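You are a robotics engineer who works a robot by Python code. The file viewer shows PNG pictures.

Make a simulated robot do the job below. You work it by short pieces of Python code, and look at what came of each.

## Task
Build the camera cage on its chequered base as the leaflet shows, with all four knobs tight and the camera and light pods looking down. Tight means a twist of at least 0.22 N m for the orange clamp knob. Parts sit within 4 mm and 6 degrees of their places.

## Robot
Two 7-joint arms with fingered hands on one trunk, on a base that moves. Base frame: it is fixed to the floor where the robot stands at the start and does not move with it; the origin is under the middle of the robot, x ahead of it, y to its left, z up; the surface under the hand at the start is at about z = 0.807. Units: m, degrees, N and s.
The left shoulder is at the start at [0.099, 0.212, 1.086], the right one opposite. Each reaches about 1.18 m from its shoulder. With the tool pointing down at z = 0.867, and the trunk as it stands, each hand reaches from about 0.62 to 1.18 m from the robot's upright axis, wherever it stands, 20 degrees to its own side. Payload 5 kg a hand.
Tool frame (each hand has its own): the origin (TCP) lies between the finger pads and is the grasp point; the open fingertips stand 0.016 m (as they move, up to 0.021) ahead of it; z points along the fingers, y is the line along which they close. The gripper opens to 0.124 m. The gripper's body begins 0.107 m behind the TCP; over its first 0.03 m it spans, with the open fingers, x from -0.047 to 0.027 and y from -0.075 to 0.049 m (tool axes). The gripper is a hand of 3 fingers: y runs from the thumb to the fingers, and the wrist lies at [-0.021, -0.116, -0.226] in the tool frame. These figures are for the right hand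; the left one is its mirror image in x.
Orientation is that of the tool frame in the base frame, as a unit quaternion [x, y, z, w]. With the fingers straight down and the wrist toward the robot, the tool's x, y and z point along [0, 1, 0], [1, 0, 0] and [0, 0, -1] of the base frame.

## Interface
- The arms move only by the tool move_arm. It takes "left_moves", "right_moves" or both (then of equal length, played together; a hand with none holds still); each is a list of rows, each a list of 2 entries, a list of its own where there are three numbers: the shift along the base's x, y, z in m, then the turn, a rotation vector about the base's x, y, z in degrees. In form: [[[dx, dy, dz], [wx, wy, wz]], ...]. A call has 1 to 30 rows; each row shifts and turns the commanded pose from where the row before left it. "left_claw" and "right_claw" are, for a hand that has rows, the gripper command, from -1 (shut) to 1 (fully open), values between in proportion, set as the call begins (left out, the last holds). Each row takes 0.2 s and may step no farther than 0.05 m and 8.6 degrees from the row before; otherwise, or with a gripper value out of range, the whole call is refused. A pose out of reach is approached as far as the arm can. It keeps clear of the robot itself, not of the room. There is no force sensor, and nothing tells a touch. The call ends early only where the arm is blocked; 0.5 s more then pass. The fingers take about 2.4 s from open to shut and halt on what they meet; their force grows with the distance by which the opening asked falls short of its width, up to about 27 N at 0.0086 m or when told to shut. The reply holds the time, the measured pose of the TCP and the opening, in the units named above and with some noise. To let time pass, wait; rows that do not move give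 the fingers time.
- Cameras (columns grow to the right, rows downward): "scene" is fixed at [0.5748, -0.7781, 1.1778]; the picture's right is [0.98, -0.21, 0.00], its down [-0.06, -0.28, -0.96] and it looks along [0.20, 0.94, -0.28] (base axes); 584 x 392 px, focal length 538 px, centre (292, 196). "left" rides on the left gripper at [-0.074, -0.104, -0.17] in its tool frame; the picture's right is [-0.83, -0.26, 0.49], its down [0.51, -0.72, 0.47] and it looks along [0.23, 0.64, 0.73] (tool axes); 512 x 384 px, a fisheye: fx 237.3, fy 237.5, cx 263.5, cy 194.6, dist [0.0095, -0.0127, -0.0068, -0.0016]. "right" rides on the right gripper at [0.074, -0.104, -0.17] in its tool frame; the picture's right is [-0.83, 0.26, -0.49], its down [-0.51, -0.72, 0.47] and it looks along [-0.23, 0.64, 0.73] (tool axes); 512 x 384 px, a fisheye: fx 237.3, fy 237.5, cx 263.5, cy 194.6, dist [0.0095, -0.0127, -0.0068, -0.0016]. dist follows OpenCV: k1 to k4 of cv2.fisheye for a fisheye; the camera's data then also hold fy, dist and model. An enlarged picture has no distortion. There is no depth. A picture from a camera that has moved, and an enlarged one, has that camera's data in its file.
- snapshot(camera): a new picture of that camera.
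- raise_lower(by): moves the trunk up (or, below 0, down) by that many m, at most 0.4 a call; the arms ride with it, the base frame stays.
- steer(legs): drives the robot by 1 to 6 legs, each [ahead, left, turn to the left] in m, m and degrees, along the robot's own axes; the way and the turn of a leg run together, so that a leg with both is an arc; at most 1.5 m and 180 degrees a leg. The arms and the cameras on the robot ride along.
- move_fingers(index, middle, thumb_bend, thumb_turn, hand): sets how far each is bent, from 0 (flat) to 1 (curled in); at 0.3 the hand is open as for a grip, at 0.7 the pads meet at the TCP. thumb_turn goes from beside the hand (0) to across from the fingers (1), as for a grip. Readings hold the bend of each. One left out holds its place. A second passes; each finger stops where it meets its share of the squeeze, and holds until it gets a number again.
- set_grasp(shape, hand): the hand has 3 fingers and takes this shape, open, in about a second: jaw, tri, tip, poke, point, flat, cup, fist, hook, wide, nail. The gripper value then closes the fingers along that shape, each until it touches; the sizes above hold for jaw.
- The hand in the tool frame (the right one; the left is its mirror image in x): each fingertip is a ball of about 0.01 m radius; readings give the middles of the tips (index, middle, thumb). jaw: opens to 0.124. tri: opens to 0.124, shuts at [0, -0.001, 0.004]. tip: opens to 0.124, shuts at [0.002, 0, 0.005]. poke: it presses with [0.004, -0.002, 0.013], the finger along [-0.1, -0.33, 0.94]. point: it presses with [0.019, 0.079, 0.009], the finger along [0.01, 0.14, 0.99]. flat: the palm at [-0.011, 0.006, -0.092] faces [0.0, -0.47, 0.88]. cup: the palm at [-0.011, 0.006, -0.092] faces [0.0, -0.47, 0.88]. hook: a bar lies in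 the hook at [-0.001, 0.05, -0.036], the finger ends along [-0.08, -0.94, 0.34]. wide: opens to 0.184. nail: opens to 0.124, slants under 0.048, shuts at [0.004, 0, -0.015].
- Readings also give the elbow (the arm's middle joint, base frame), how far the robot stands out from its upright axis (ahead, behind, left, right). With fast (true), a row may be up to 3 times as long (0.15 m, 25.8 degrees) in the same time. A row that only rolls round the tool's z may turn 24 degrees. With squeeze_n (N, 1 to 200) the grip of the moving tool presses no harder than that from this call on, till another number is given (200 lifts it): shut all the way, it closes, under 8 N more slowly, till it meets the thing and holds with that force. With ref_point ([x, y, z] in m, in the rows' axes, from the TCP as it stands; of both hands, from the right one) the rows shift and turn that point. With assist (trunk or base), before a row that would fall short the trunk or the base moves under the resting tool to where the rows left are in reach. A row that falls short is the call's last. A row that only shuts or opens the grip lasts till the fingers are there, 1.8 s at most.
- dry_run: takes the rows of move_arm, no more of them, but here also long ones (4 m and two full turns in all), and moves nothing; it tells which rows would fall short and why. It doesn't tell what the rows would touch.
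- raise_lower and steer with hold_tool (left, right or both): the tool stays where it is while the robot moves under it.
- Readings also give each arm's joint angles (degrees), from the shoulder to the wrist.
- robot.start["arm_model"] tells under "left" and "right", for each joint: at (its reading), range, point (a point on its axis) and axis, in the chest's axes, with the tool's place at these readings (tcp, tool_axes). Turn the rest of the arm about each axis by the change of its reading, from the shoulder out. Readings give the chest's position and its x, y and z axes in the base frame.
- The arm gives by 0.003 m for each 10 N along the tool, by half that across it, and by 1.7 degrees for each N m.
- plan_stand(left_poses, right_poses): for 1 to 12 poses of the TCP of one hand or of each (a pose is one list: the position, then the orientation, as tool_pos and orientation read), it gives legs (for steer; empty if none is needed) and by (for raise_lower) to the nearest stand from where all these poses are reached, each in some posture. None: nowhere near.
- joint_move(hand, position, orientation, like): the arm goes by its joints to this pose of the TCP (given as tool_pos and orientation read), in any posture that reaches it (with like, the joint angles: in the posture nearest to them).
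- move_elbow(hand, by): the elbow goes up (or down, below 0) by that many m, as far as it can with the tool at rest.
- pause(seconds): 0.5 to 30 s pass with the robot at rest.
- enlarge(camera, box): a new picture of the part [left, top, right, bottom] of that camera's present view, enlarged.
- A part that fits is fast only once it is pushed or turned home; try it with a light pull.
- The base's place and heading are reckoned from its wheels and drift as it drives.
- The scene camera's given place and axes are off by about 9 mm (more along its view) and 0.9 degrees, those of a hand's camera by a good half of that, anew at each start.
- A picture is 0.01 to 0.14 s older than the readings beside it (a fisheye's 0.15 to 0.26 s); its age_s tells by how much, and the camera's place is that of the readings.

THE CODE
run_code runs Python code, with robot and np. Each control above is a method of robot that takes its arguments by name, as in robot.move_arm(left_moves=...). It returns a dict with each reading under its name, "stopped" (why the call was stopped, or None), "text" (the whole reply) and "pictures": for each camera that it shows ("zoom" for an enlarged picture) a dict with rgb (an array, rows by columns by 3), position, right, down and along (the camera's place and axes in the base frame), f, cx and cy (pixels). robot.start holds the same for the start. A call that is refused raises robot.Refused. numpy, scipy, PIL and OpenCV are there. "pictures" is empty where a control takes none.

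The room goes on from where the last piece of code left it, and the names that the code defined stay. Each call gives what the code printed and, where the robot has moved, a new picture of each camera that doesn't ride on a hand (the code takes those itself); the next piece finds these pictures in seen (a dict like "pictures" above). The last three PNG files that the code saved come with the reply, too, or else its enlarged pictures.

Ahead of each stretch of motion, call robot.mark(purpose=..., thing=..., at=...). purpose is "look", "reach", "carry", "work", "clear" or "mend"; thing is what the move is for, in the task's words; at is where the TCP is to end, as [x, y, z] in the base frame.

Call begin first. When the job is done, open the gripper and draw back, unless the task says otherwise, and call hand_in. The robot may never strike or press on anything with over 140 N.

Request:
begin()

```text
The code runs in /workdir/runs/start0.
t: 0.0
left_tool_pos: [0.7296, 0.4054, 1.0732]
left_orientation: [0.707, 0.707, -0.001, 0.0]
left_grip_width: 0.1238
left_shape: jaw
left_bend: [0.3, 0.3, 0.3, 0.97]
left_fingertips: [[-0.0084, 0.0706, 0.0039], [0.0161, 0.0709, 0.005], [-0.0003, -0.0714, 0.0015]]
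left_joint angles: [93.0, 45.4, -9.0, 108.2, 52.1, -115.1, 21.2]
left_elbow: [0.4031, 0.5476, 0.9295]
right_tool_pos: [0.6683, -0.1817, 1.0967]
right_orientation: [0.708, 0.706, 0.001, 0.0]
right_grip_width: 0.1236
right_shape: jaw
right_bend: [0.3, 0.3, 0.3, 0.97]
right_fingertips: [[0.0091, 0.071, 0.0038], [-0.0163, 0.0725, 0.0052], [-0.0007, -0.0726, 0.0019]]
right_joint angles: [117.3, 46.6, -45.2, 121.7, -112.5, 111.2, -121.4]
right_elbow: [0.4457, -0.5413, 1.0571]
trunk travel left (down, up): [-0.275, 0.288]
robot x, y, heading: [-0.0026, -0.0003, -0.0]
stands out: [0.827, 0.297, 0.641, 0.635]
chest position: [0.0821, -0.001, 1.0988]
chest axes: [[0.8074, 0.0, -0.59], [0.0, 1.0, 0.0], [0.59, 0.0, 0.8074]]
at 0 s; pictures: scene
```

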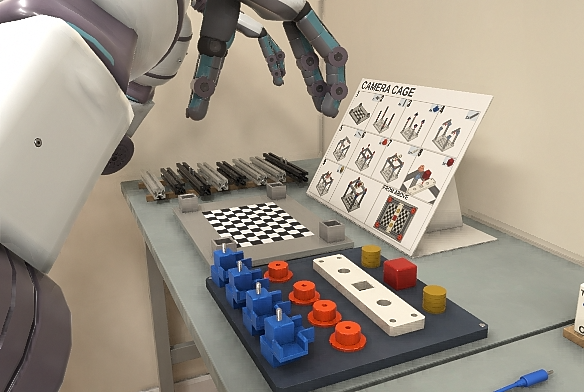

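```python
from PIL import Image
import os
print(robot.start.keys())
print(robot.start['arm_model'])
def save(p,name,scale=1):
    im=Image.fromarray(p['rgb'].astype(np.uint8))
    if scale!=1: im=im.resize((int(im.width*scale),int(im.height*scale)),Image.LANCZOS)
    im.save(name)
r=robot.enlarge(camera='scene',box=[300,70,500,260])
print(r['text']); z=r['pictures']['zoom']; print(z['rgb'].shape,{k:v for k,v in z.items() if k!='rgb'})
save(z,'leaf.png')
L=robot.snapshot(camera='left'); R=robot.snapshot(camera='right')
print(L['text'])
print({k:v for k,v in L['pictures']['left'].items() if k!='rgb'})
save(L['pictures']['left'],'L.png',2);save(R['pictures']['right'],'R.png',2)
```

```text
dict_keys(['stopped', 'text', 't', 'left_tool_pos', 'left_orientation', 'left_grip_width', 'left_shape', 'left_bend', 'left_fingertips', 'left_joint angles', 'left_elbow', 'right_tool_pos', 'right_orientation', 'right_grip_width', 'right_shape', 'right_bend', 'right_fingertips', 'right_joint angles', 'right_elbow', 'trunk travel left (down, up)', 'robot x, y, heading', 'stands out', 'chest position', 'chest axes', 'pictures', 'arm_model'])
{'left': {'at': [92.95, 45.4, -9.04, 108.19, 52.12, -115.09, 21.17], 'range': [[-66.0, 170.0], [-23.0, 147.0], [-147.0, 147.0], [2.0, 144.0], [-164.0, 164.0], [-115.0, 115.0], [-172.0, 172.0]], 'point': [[0.02, 0.1279, 0.0], [0.02, 0.2117, 0.0], [0.1206, 0.3139, 0.0052], [0.3576, 0.5484, 0.0529], [0.3595, 0.5252, 0.1969], [0.3111, 0.427, 0.4765], [0.3638, 0.427, 0.4606]], 'axis': [[0.0, -1.0, 0.0], [-0.0515, 0.0, 0.9987], [-0.7012, -0.712, -0.0362], [0.7104, -0.6934, -0.1207], [0.1611, 0.3271, -0.9312], [-0.1046, -0.9325, -0.3457], [-0.9571, 0.0, 0.2897]], 'slides': [False, False, False, False, False, False, False], 'tcp': [0.5377, 0.4057, 0.3627], 'tool_axes':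 [[0.0, 1.0, 0.0], [0.8074, 0.0, 0.59], [0.59, 0.0, -0.8074]]}, 'right': {'at': [117.32, 46.61, -45.21, 121.66, -112.52, 111.16, -121.37], 'range': [[-66.0, 170.0], [-23.0, 147.0], [-147.0, 147.0], [2.0, 144.0], [-164.0, 164.0], [-115.0, 115.0], [-172.0, 172.0]], 'point': [[0.02, -0.128, 0.0], [0.02, -0.2117, 0.0], [0.1076, -0.316, 0.0452], [0.3168, -0.5419, 0.1818], [0.309, -0.4423, 0.2881], [0.2472, -0.2032, 0.4589], [0.2999, -0.2032, 0.443]], 'axis': [[0.0, -1.0, 0.0], [0.459, 0.0, -0.8885], [0.6104, -0.7267, 0.3153], [-0.7806, -0.484, 0.3955], [-0.2056, 0.7964, 0.5688], [-0.2464, 0.5204, -0.8176], [0.9575, -0.0001, -0.2885]], 'slides': [False, False, False, False, False, False, False], 'tcp': [0.4739, -0.1819, 0.3454], 'tool_axes': [[0.0, 1.0, -0.0002], [0.8067, 0.0001, 0.591], [0.591, -0.0001, -0.8067]]}}
2.06 times; it has an f, cx and cy of its own
(392, 584, 3) {'position': array([ 0.5748, -0.7781,  1.1778]), 'right': array([ 0.9772, -0.2125,  0.    ]), 'down': array([-0.0602, -0.2767, -0.9591]), 'along': array([ 0.2038,  0.9372, -0.2831]), 'f': 1111.0, 'cx': 69.2, 'cy': 260.0, 'age_s': 0.043}
taken
{'position': array([0.627 , 0.3323, 1.2445]), 'right': array([-0.2613, -0.8304, -0.4921]), 'down': array([-0.7213,  0.5068, -0.472 ]), 'along': array([ 0.6414,  0.2317, -0.7314]), 'f': 237.3, 'cx': 263.5, 'cy': 194.6, 'fy': 237.5, 'dist': array([ 0.0095, -0.0127, -0.0068, -0.0016]), 'model': 'fisheye', 'age_s': 0.189}
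at 0 s; pictures: leaf.png, L.png, R.png
```

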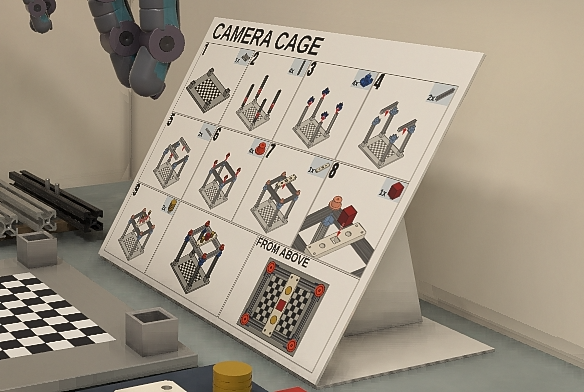

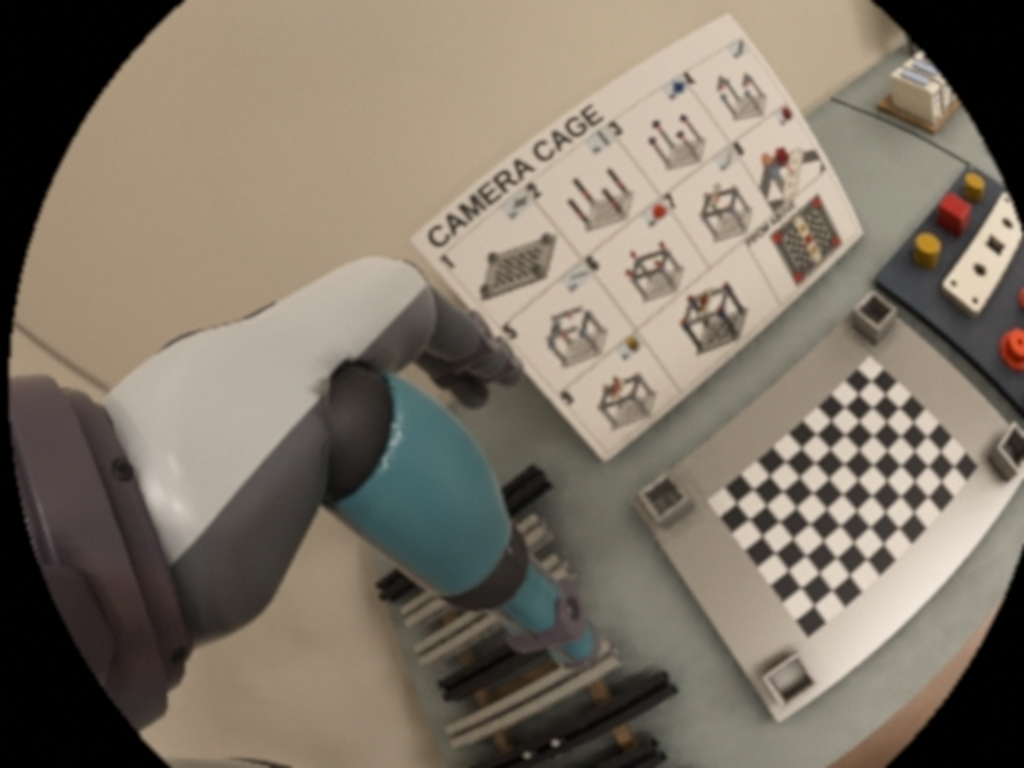

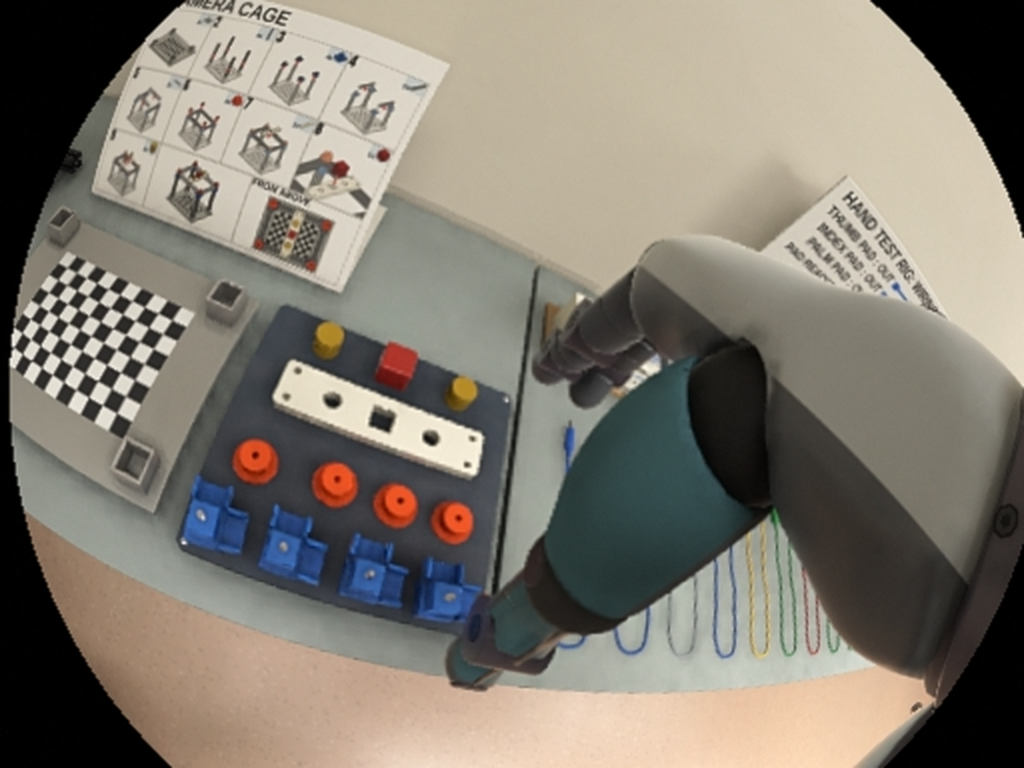

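```python
def zoom(cam,box,name=None,scale=1):
    r=robot.enlarge(camera=cam,box=box); z=r['pictures']['zoom']
    if name: save(z,name,scale)
    return z
z=zoom('left',[210,85,310,160],'a.png',2)
z=zoom('left',[280,40,380,115],'b.png',2)
z=zoom('left',[330,5,430,80],'c.png',2)
print({k:v for k,v in z.items() if k!='rgb'}, z['rgb'].shape)
```

```text
{'position': array([0.627 , 0.3323, 1.2445]), 'right': array([-0.2613, -0.8304, -0.4921]), 'down': array([-0.7213,  0.5068, -0.472 ]), 'along': array([ 0.6414,  0.2317, -0.7314]), 'f': 545.7, 'cx': -170.8, 'cy': 791.3, 'age_s': 0.189} (512, 512, 3)
at 0 s; pictures: a.png, b.png, c.png
```

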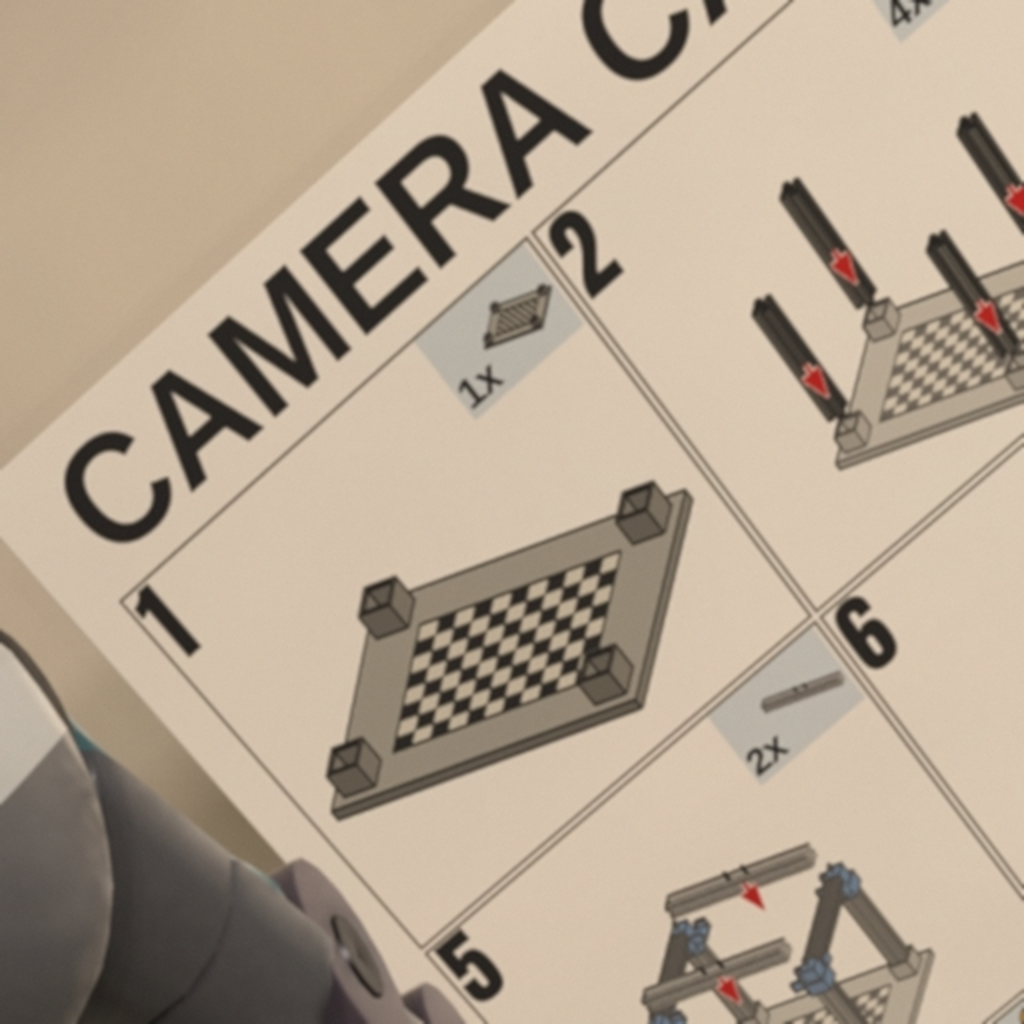

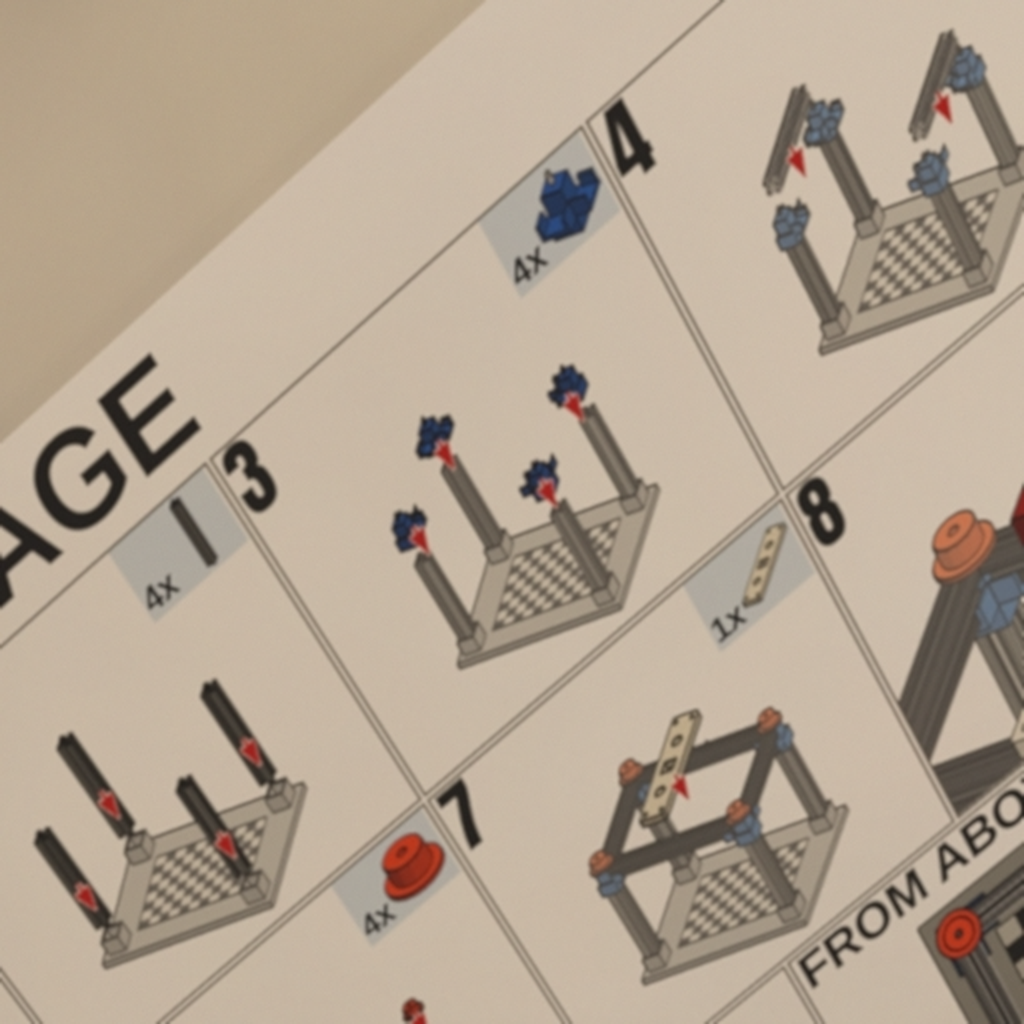

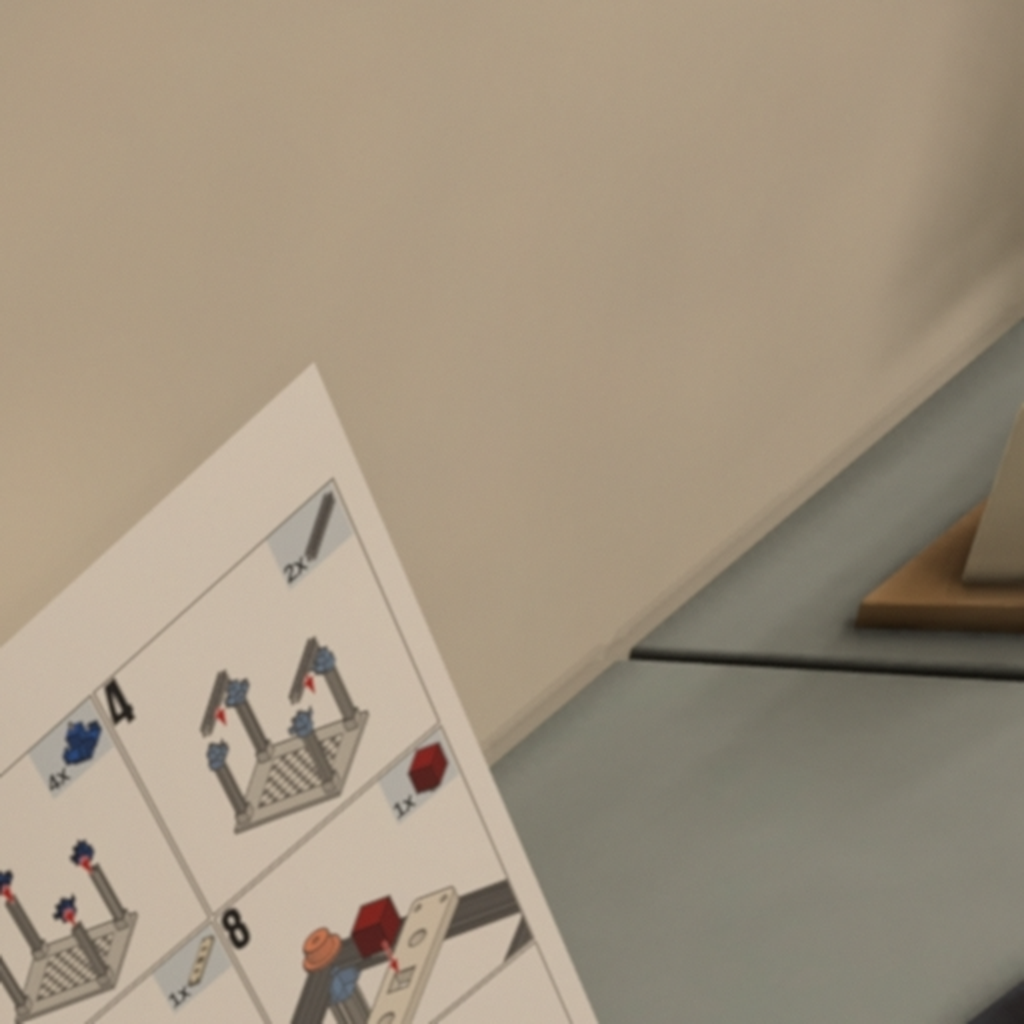

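```python
import cv2
from scipy.spatial.transform import Rotation as Rot
np.set_printoptions(precision=4,suppress=True,linewidth=160)
def camR(p): 
    M=np.array([p['right'],p['down'],p['along']]); U,S,Vt=np.linalg.svd(M); return U@Vt
def proj(p,X):
    X=np.atleast_2d(np.array(X,float)); c=(X-p['position'])@camR(p).T
    if p.get('model')=='fisheye':
        r=np.hypot(c[:,0],c[:,1]); th=np.arctan2(r,c[:,2]); k=p['dist']
        td=th*(1+k[0]*th**2+k[1]*th**4+k[2]*th**6+k[3]*th**8)
        s=td/np.maximum(r,1e-12)
        return np.c_[p['f']*c[:,0]*s+p['cx'],p['fy']*c[:,1]*s+p['cy']]
    return np.c_[p['f']*c[:,0]/c[:,2]+p['cx'],p['f']*c[:,1]/c[:,2]+p['cy']]
def ray(p,uv):
    uv=np.atleast_2d(np.array(uv,float))
    x=(uv[:,0]-p['cx'])/p['f']; y=(uv[:,1]-p['cy'])/p.get('fy',p['f'])
    if p.get('model')=='fisheye':
        td=np.hypot(x,y); th=td.copy(); k=p['dist']
        for _ in range(20):
            th=td/(1+k[0]*th**2+k[1]*th**4+k[2]*th**6+k[3]*th**8)
        s=np.sin(th)/np.maximum(td,1e-12); c=np.c_[x*s,y*s,np.cos(th)]
    else:
        c=np.c_[x,y,np.ones_like(x)]; c/=np.linalg.norm(c,axis=1)[:,None]
    return c@camR(p)
def onz(p,uv,z):
    d=ray(p,uv); t=(z-p['position'][2])/d[:,2]; return p['position']+d*t[:,None]
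def tri(obs):
    A=np.zeros((3,3));b=np.zeros(3)
    for p,uv in obs:
        d=ray(p,uv)[0]; M=np.eye(3)-np.outer(d,d); A+=M; b+=M@p['position']
    X=np.linalg.solve(A,b)
    return X,[np.round(proj(p,X)[0]-uv,1) for p,uv in obs]
S0=robot.start['pictures']['scene']; L0=L['pictures']['left']; R0=R['pictures']['right']
for n,(s,l,r) in dict(tl=((362,78),(206,120),None),tr=((494,95),(364,7),(225,32)),br=((412,257),(431,116),(170,146)),bl=((306,192),(302,230),(46,95))).items():
    o=[(S0,s),(L0,l)]+([(R0,r)] if r else [])
    print(n,tri(o))
```

```text
tl (array([1.0017, 0.4393, 1.0776]), [array([-2.1,  3.8]), array([-2.9, -4.7])])
tr (array([1.0895, 0.0405, 1.0755]), [array([-5.4,  5.8]), array([-3.3, -3.3]), array([2.5, 0.5])])
br (array([0.9465, 0.0128, 0.8138]), [array([-5.8,  2.2]), array([-1.8, -1.1]), array([ 2.8, -0.9])])
bl (array([0.8613, 0.4152, 0.8234]), [array([-2.9,  0.9]), array([-0.7, -0.2]), array([ 1.8, -1.3])])
at 0 s; pictures: none, as the robot has not moved
```

```python
tl=np.array([1.0017,0.4393,1.0776]);tr=np.array([1.0895,0.0405,1.0755]);bl=np.array([0.8613,0.4152,0.82])
ex=tr-tl; ey=bl-tl
def rect(cam,p0,u0,v0,u1,v1,W=1000):
    pts=[tl+ex*u+ey*v for u in (u0,u1) for v in (v0,v1)]
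    uv=proj(p0,pts); b=[uv[:,0].min()-2,uv[:,1].min()-2,uv[:,0].max()+2,uv[:,1].max()+2]
    H,Wd=p0['rgb'].shape[:2]
    b=[int(max(0,b[0])),int(max(0,b[1])),int(min(Wd,b[2]+1)),int(min(H,b[3]+1))]
    z=zoom(cam,b)
    Hh=int(W*(v1-v0)*np.linalg.norm(ey)/((u1-u0)*np.linalg.norm(ex)))
    U,V=np.meshgrid(np.linspace(u0,u1,W),np.linspace(v0,v1,Hh))
    X=tl+U.reshape(-1,1)*ex+V.reshape(-1,1)*ey
    m=proj(z,X).astype(np.float32)
    return cv2.remap(z['rgb'].astype(np.uint8),m[:,0].reshape(Hh,W),m[:,1].reshape(Hh,W),cv2.INTER_CUBIC)
def panel(cam,p0,u0,v0,u1,v1,W=620): return rect(cam,p0,u0,v0,u1,v1,W)
cols=[(-0.01,0.29),(0.23,0.53),(0.47,0.77),(0.72,1.02)]; rows=[(0.08,0.44),(0.37,0.73),(0.66,1.02)]
for j,rw in enumerate(rows):
    ims=[panel('left',L0,c[0],rw[0],c[1],rw[1],700) for c in cols]
    im=np.vstack([np.hstack(ims[:2]),np.hstack(ims[2:])])
    Image.fromarray(im).save(f'row{j}.png')
```

```text
at 0 s; pictures: row0.png, row1.png, row2.png
```

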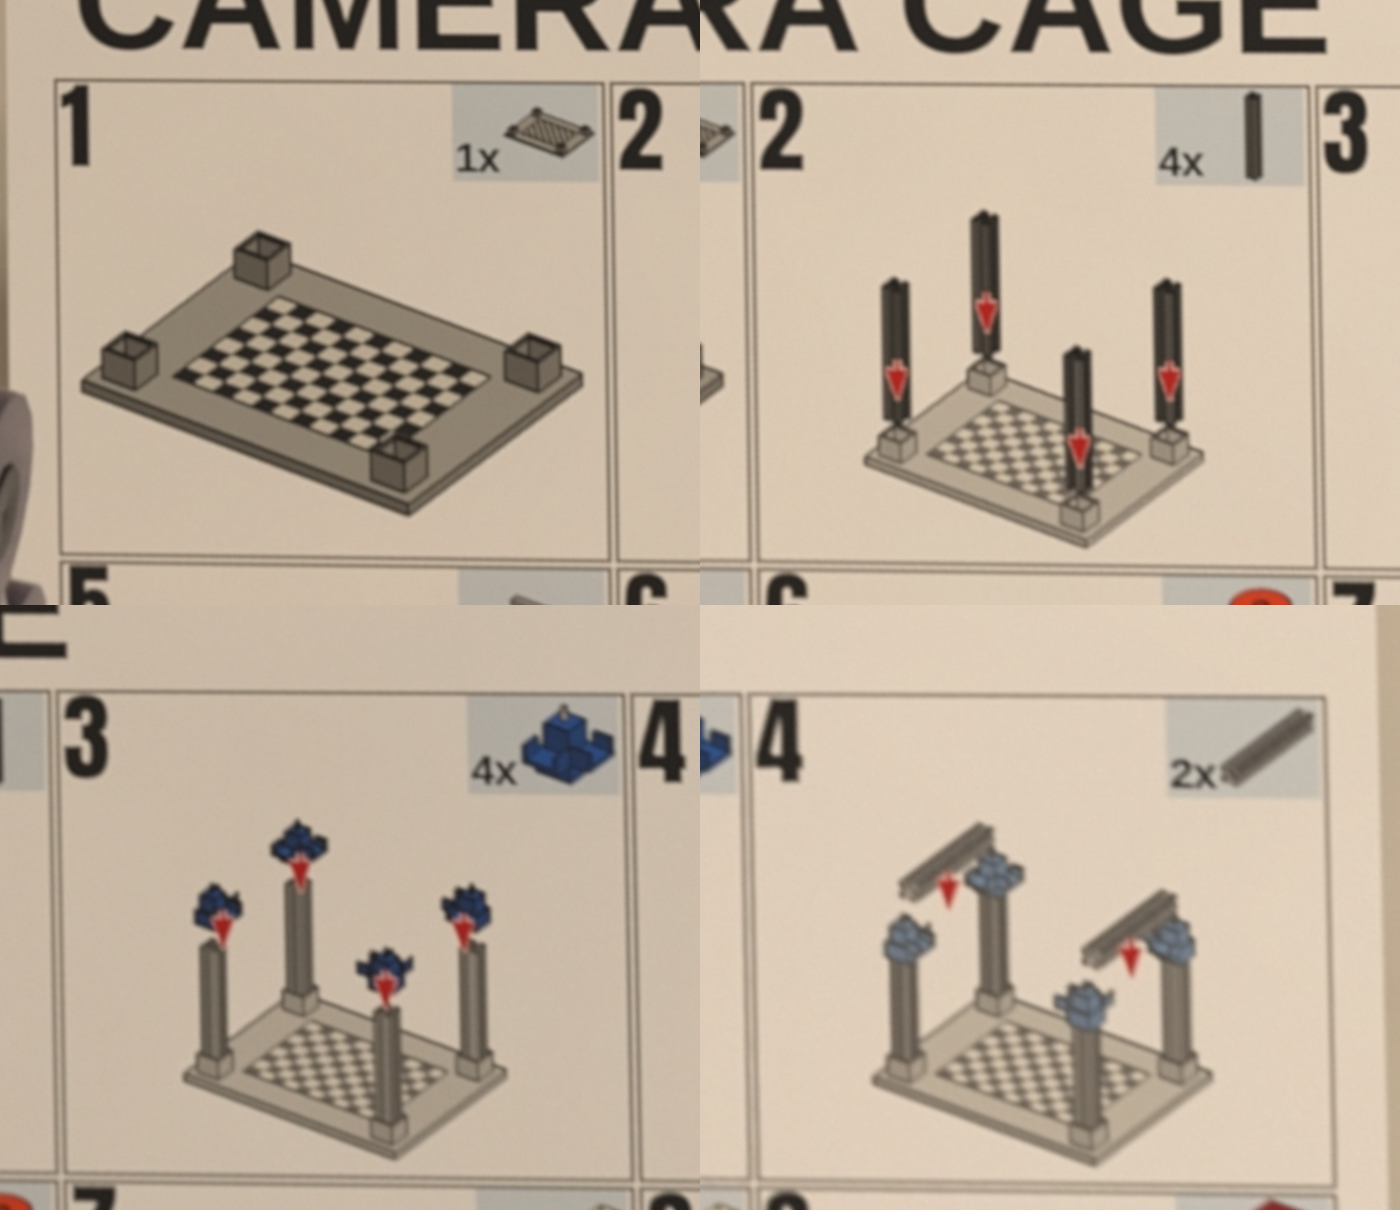

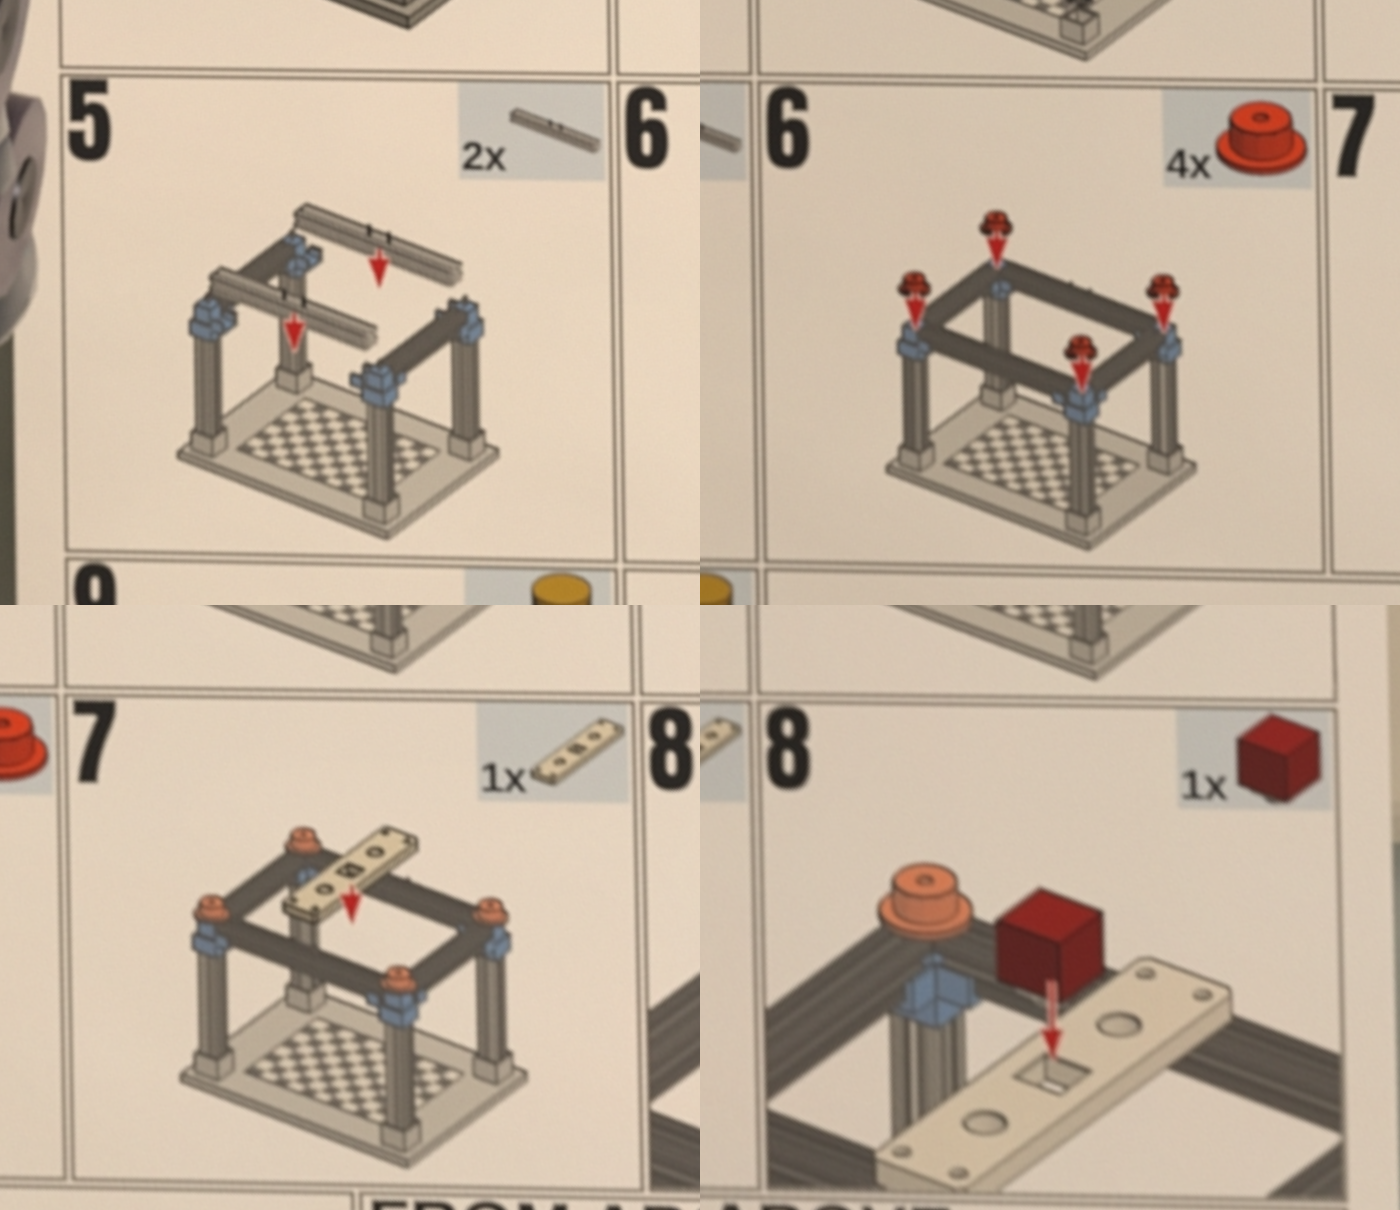

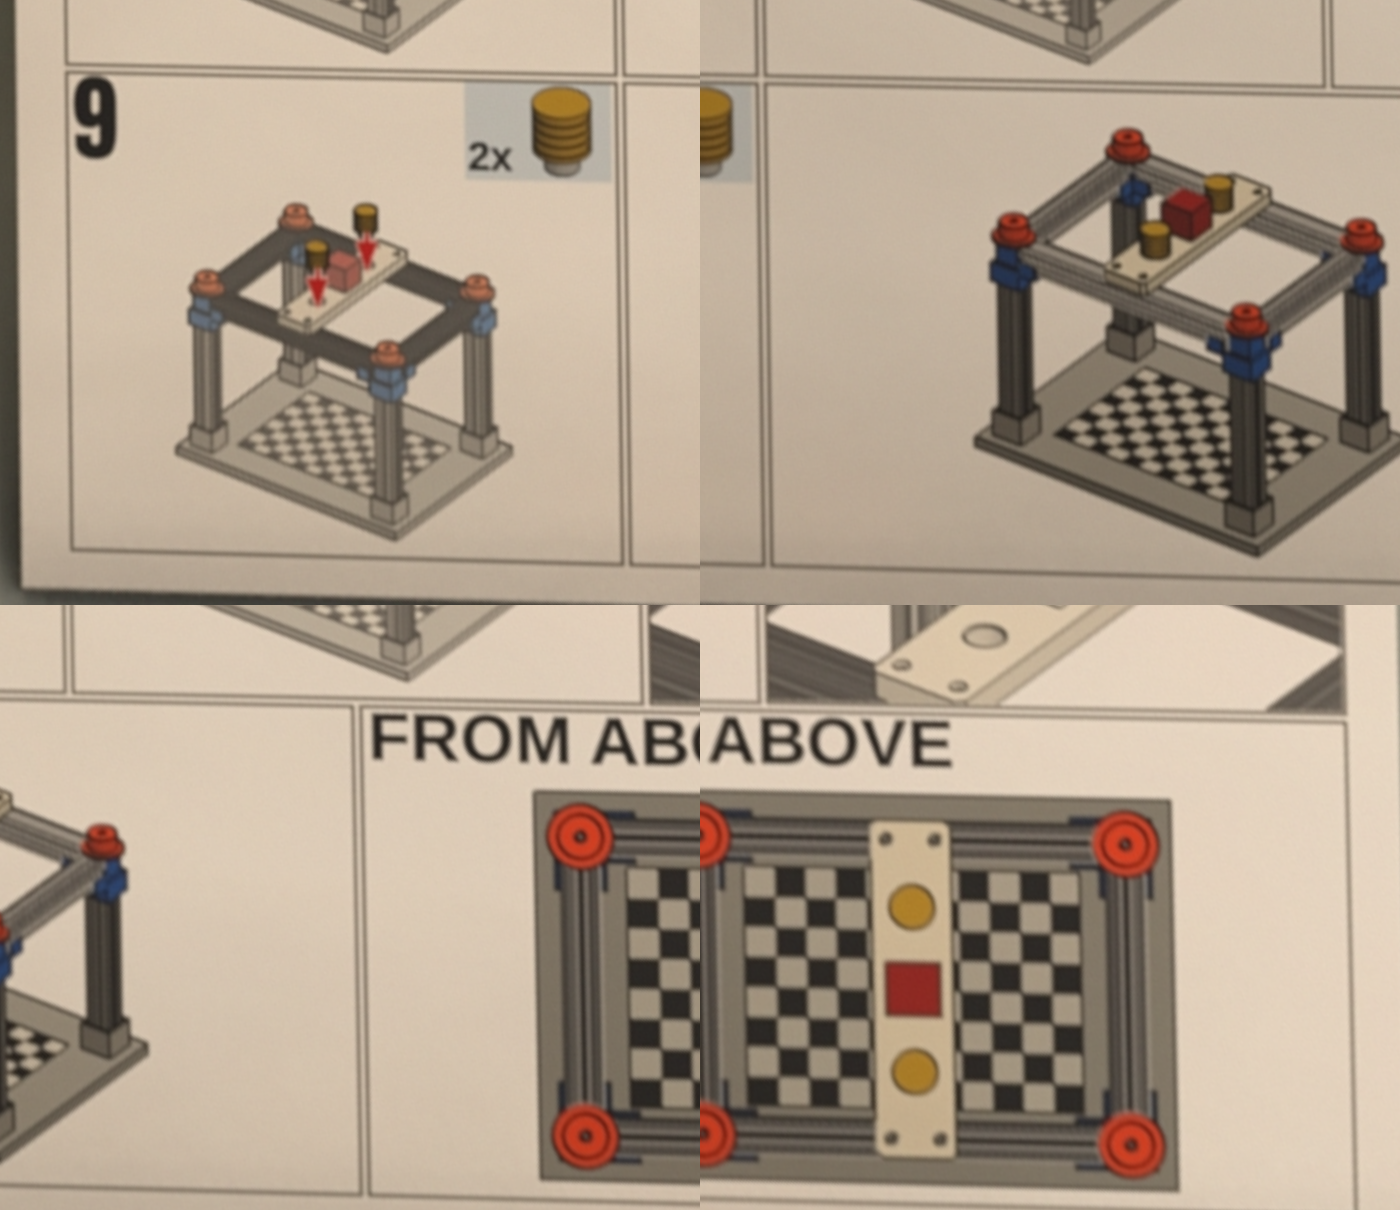

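```python
z=zoom('scene',[125,135,225,215],'a.png',2)
z=zoom('scene',[215,135,315,215],'b.png',2)
z=zoom('left',[185,225,345,384],'c.png',2)
```

```text
at 0 s; pictures: a.png, b.png, c.png
```

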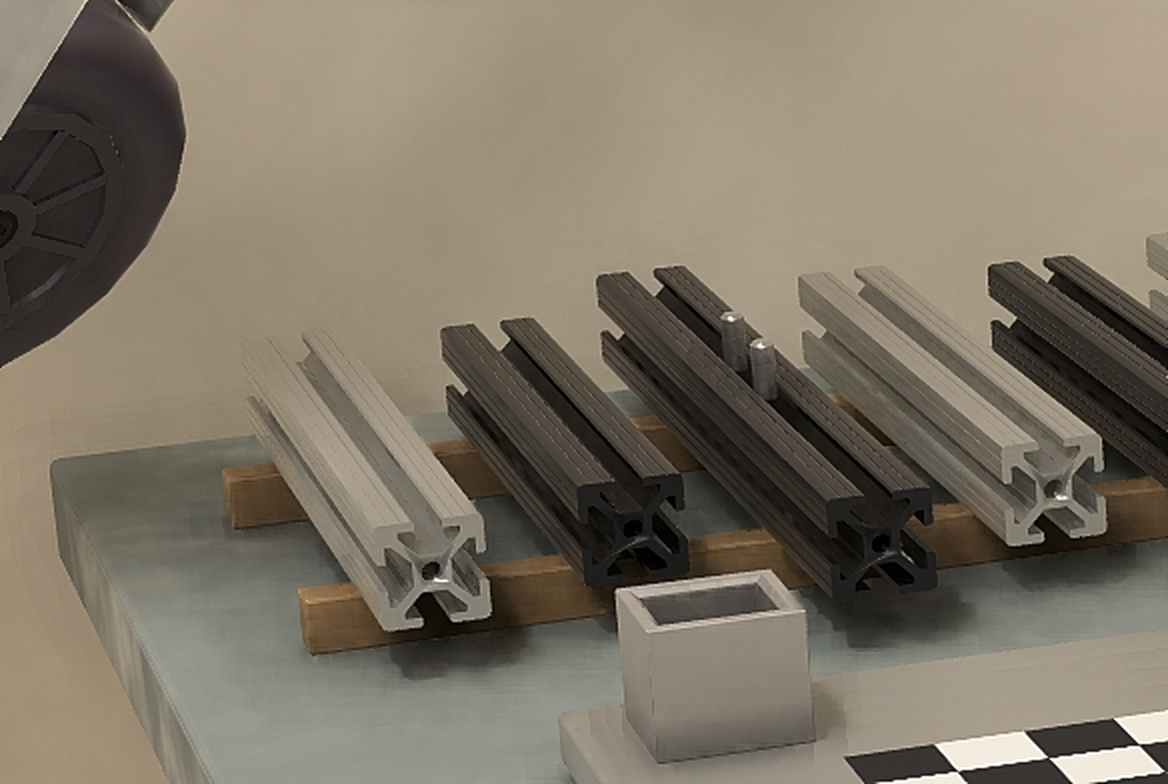

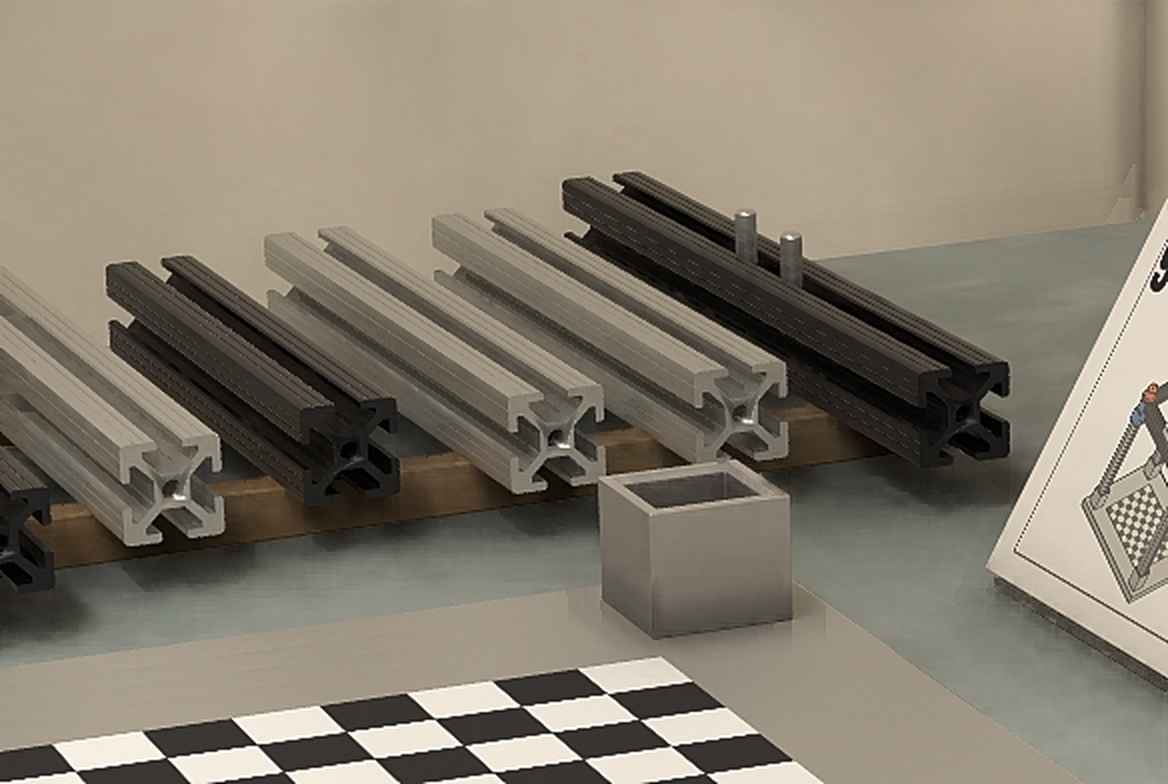

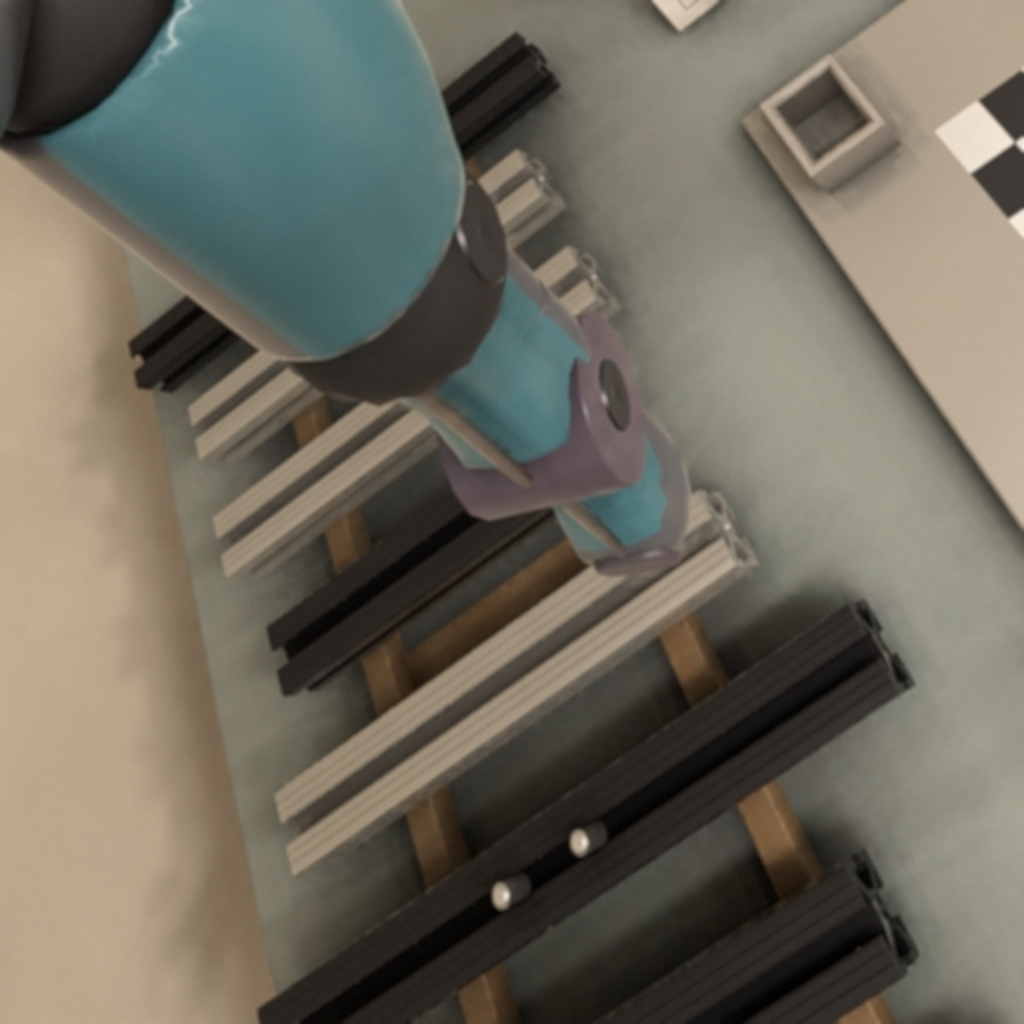

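```python
z=zoom('scene',[230,270,375,375],'a.png',2)
z=zoom('scene',[300,235,460,345],'b.png',2)
z=zoom('right',[85,210,245,320],'c.png',2)
```

```text
at 0 s; pictures: a.png, b.png, c.png
```

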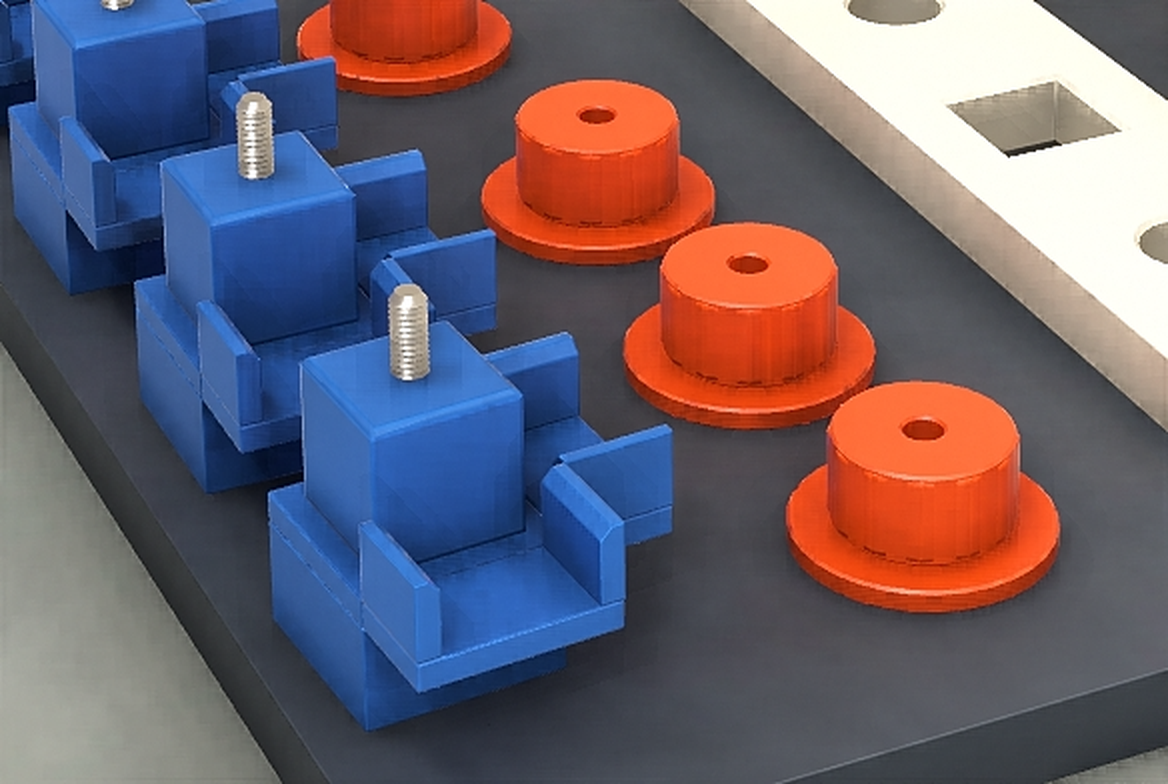

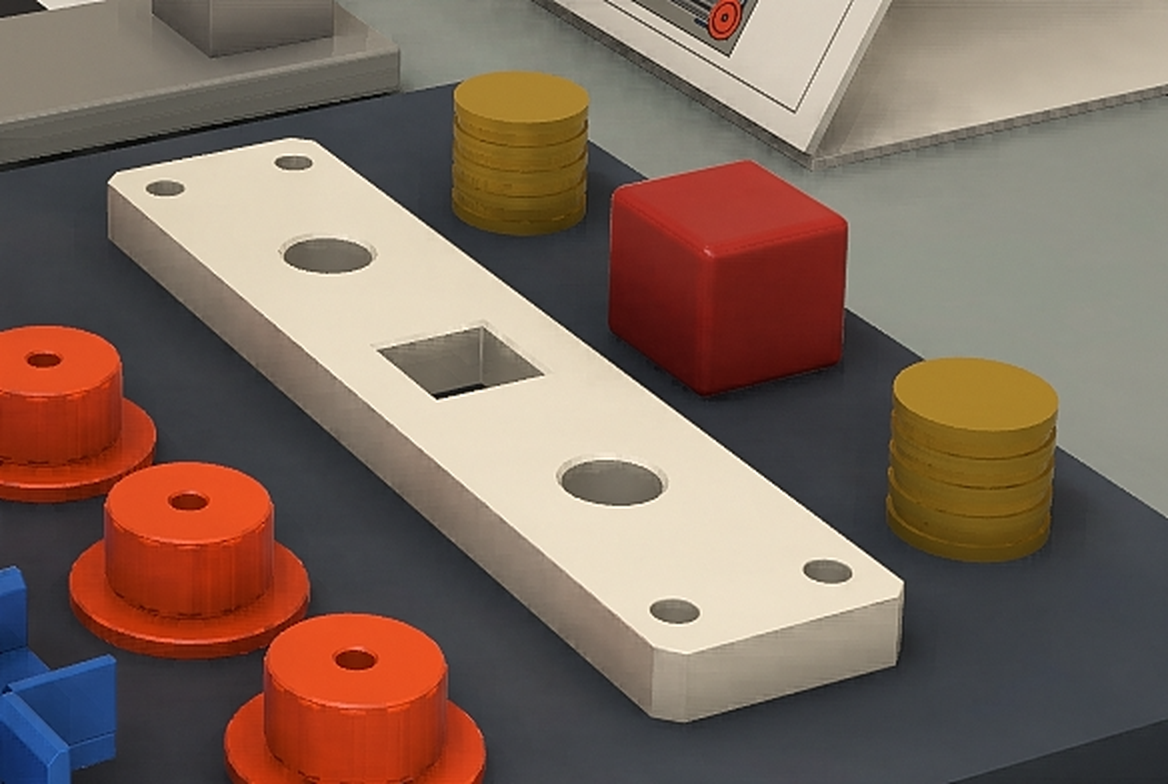

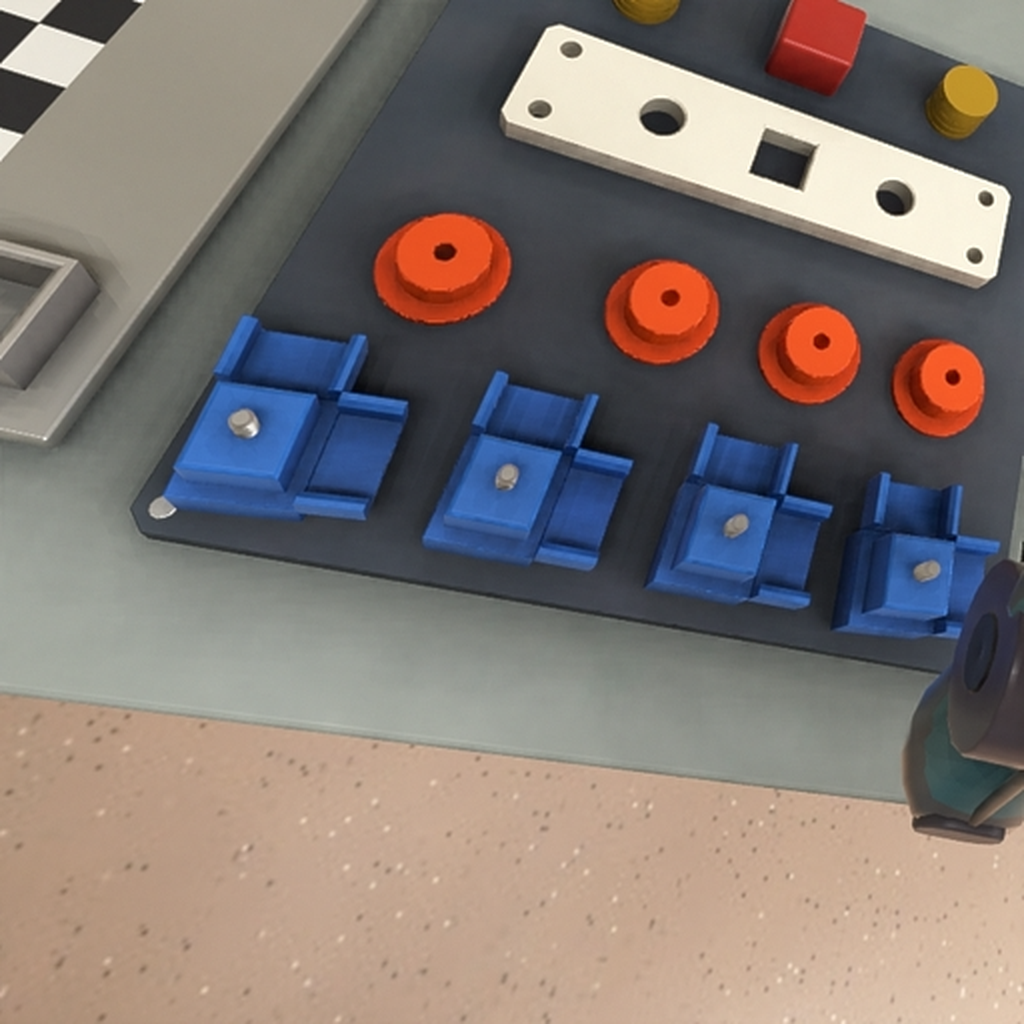

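```python
zS=zoom('scene',[170,175,360,275],'a.png',2)
zL=zoom('left',[315,140,512,365],'b.png',2)
zR=zoom('right',[0,95,140,265],'c.png',2)
def chess(z):
    g=cv2.cvtColor(z['rgb'].astype(np.uint8),cv2.COLOR_RGB2GRAY)
    ok,c=cv2.findChessboardCornersSB(g,(10,7),flags=cv2.CALIB_CB_EXHAUSTIVE|cv2.CALIB_CB_ACCURACY)
    return c.reshape(-1,2) if ok else None
for z in (zS,zL,zR):
    c=chess(z); print(z['rgb'].shape,z['f'],z['cx'],z['cy'], None if c is None else onz(z,c[[0,9,60,69]],0.817))
```

```text
(392, 584, 3) 1655.2 375.0 106.9 [[0.7645 0.3533 0.817 ]
 [0.7971 0.1694 0.817 ]
 [0.6416 0.3229 0.817 ]
 [0.6743 0.14   0.817 ]]
(512, 512, 3) 199.8 83.3 83.3 [[0.7554 0.3184 0.817 ]
 [0.7845 0.1421 0.817 ]
 [0.6381 0.2991 0.817 ]
 [0.6669 0.1235 0.817 ]]
(512, 512, 3) 119.4 255.8 255.8 [[0.7484 0.3326 0.817 ]
 [0.7802 0.1534 0.817 ]
 [0.6282 0.3113 0.817 ]
 [0.6598 0.1321 0.817 ]]
at 0 s; pictures: a.png, b.png, c.png
```

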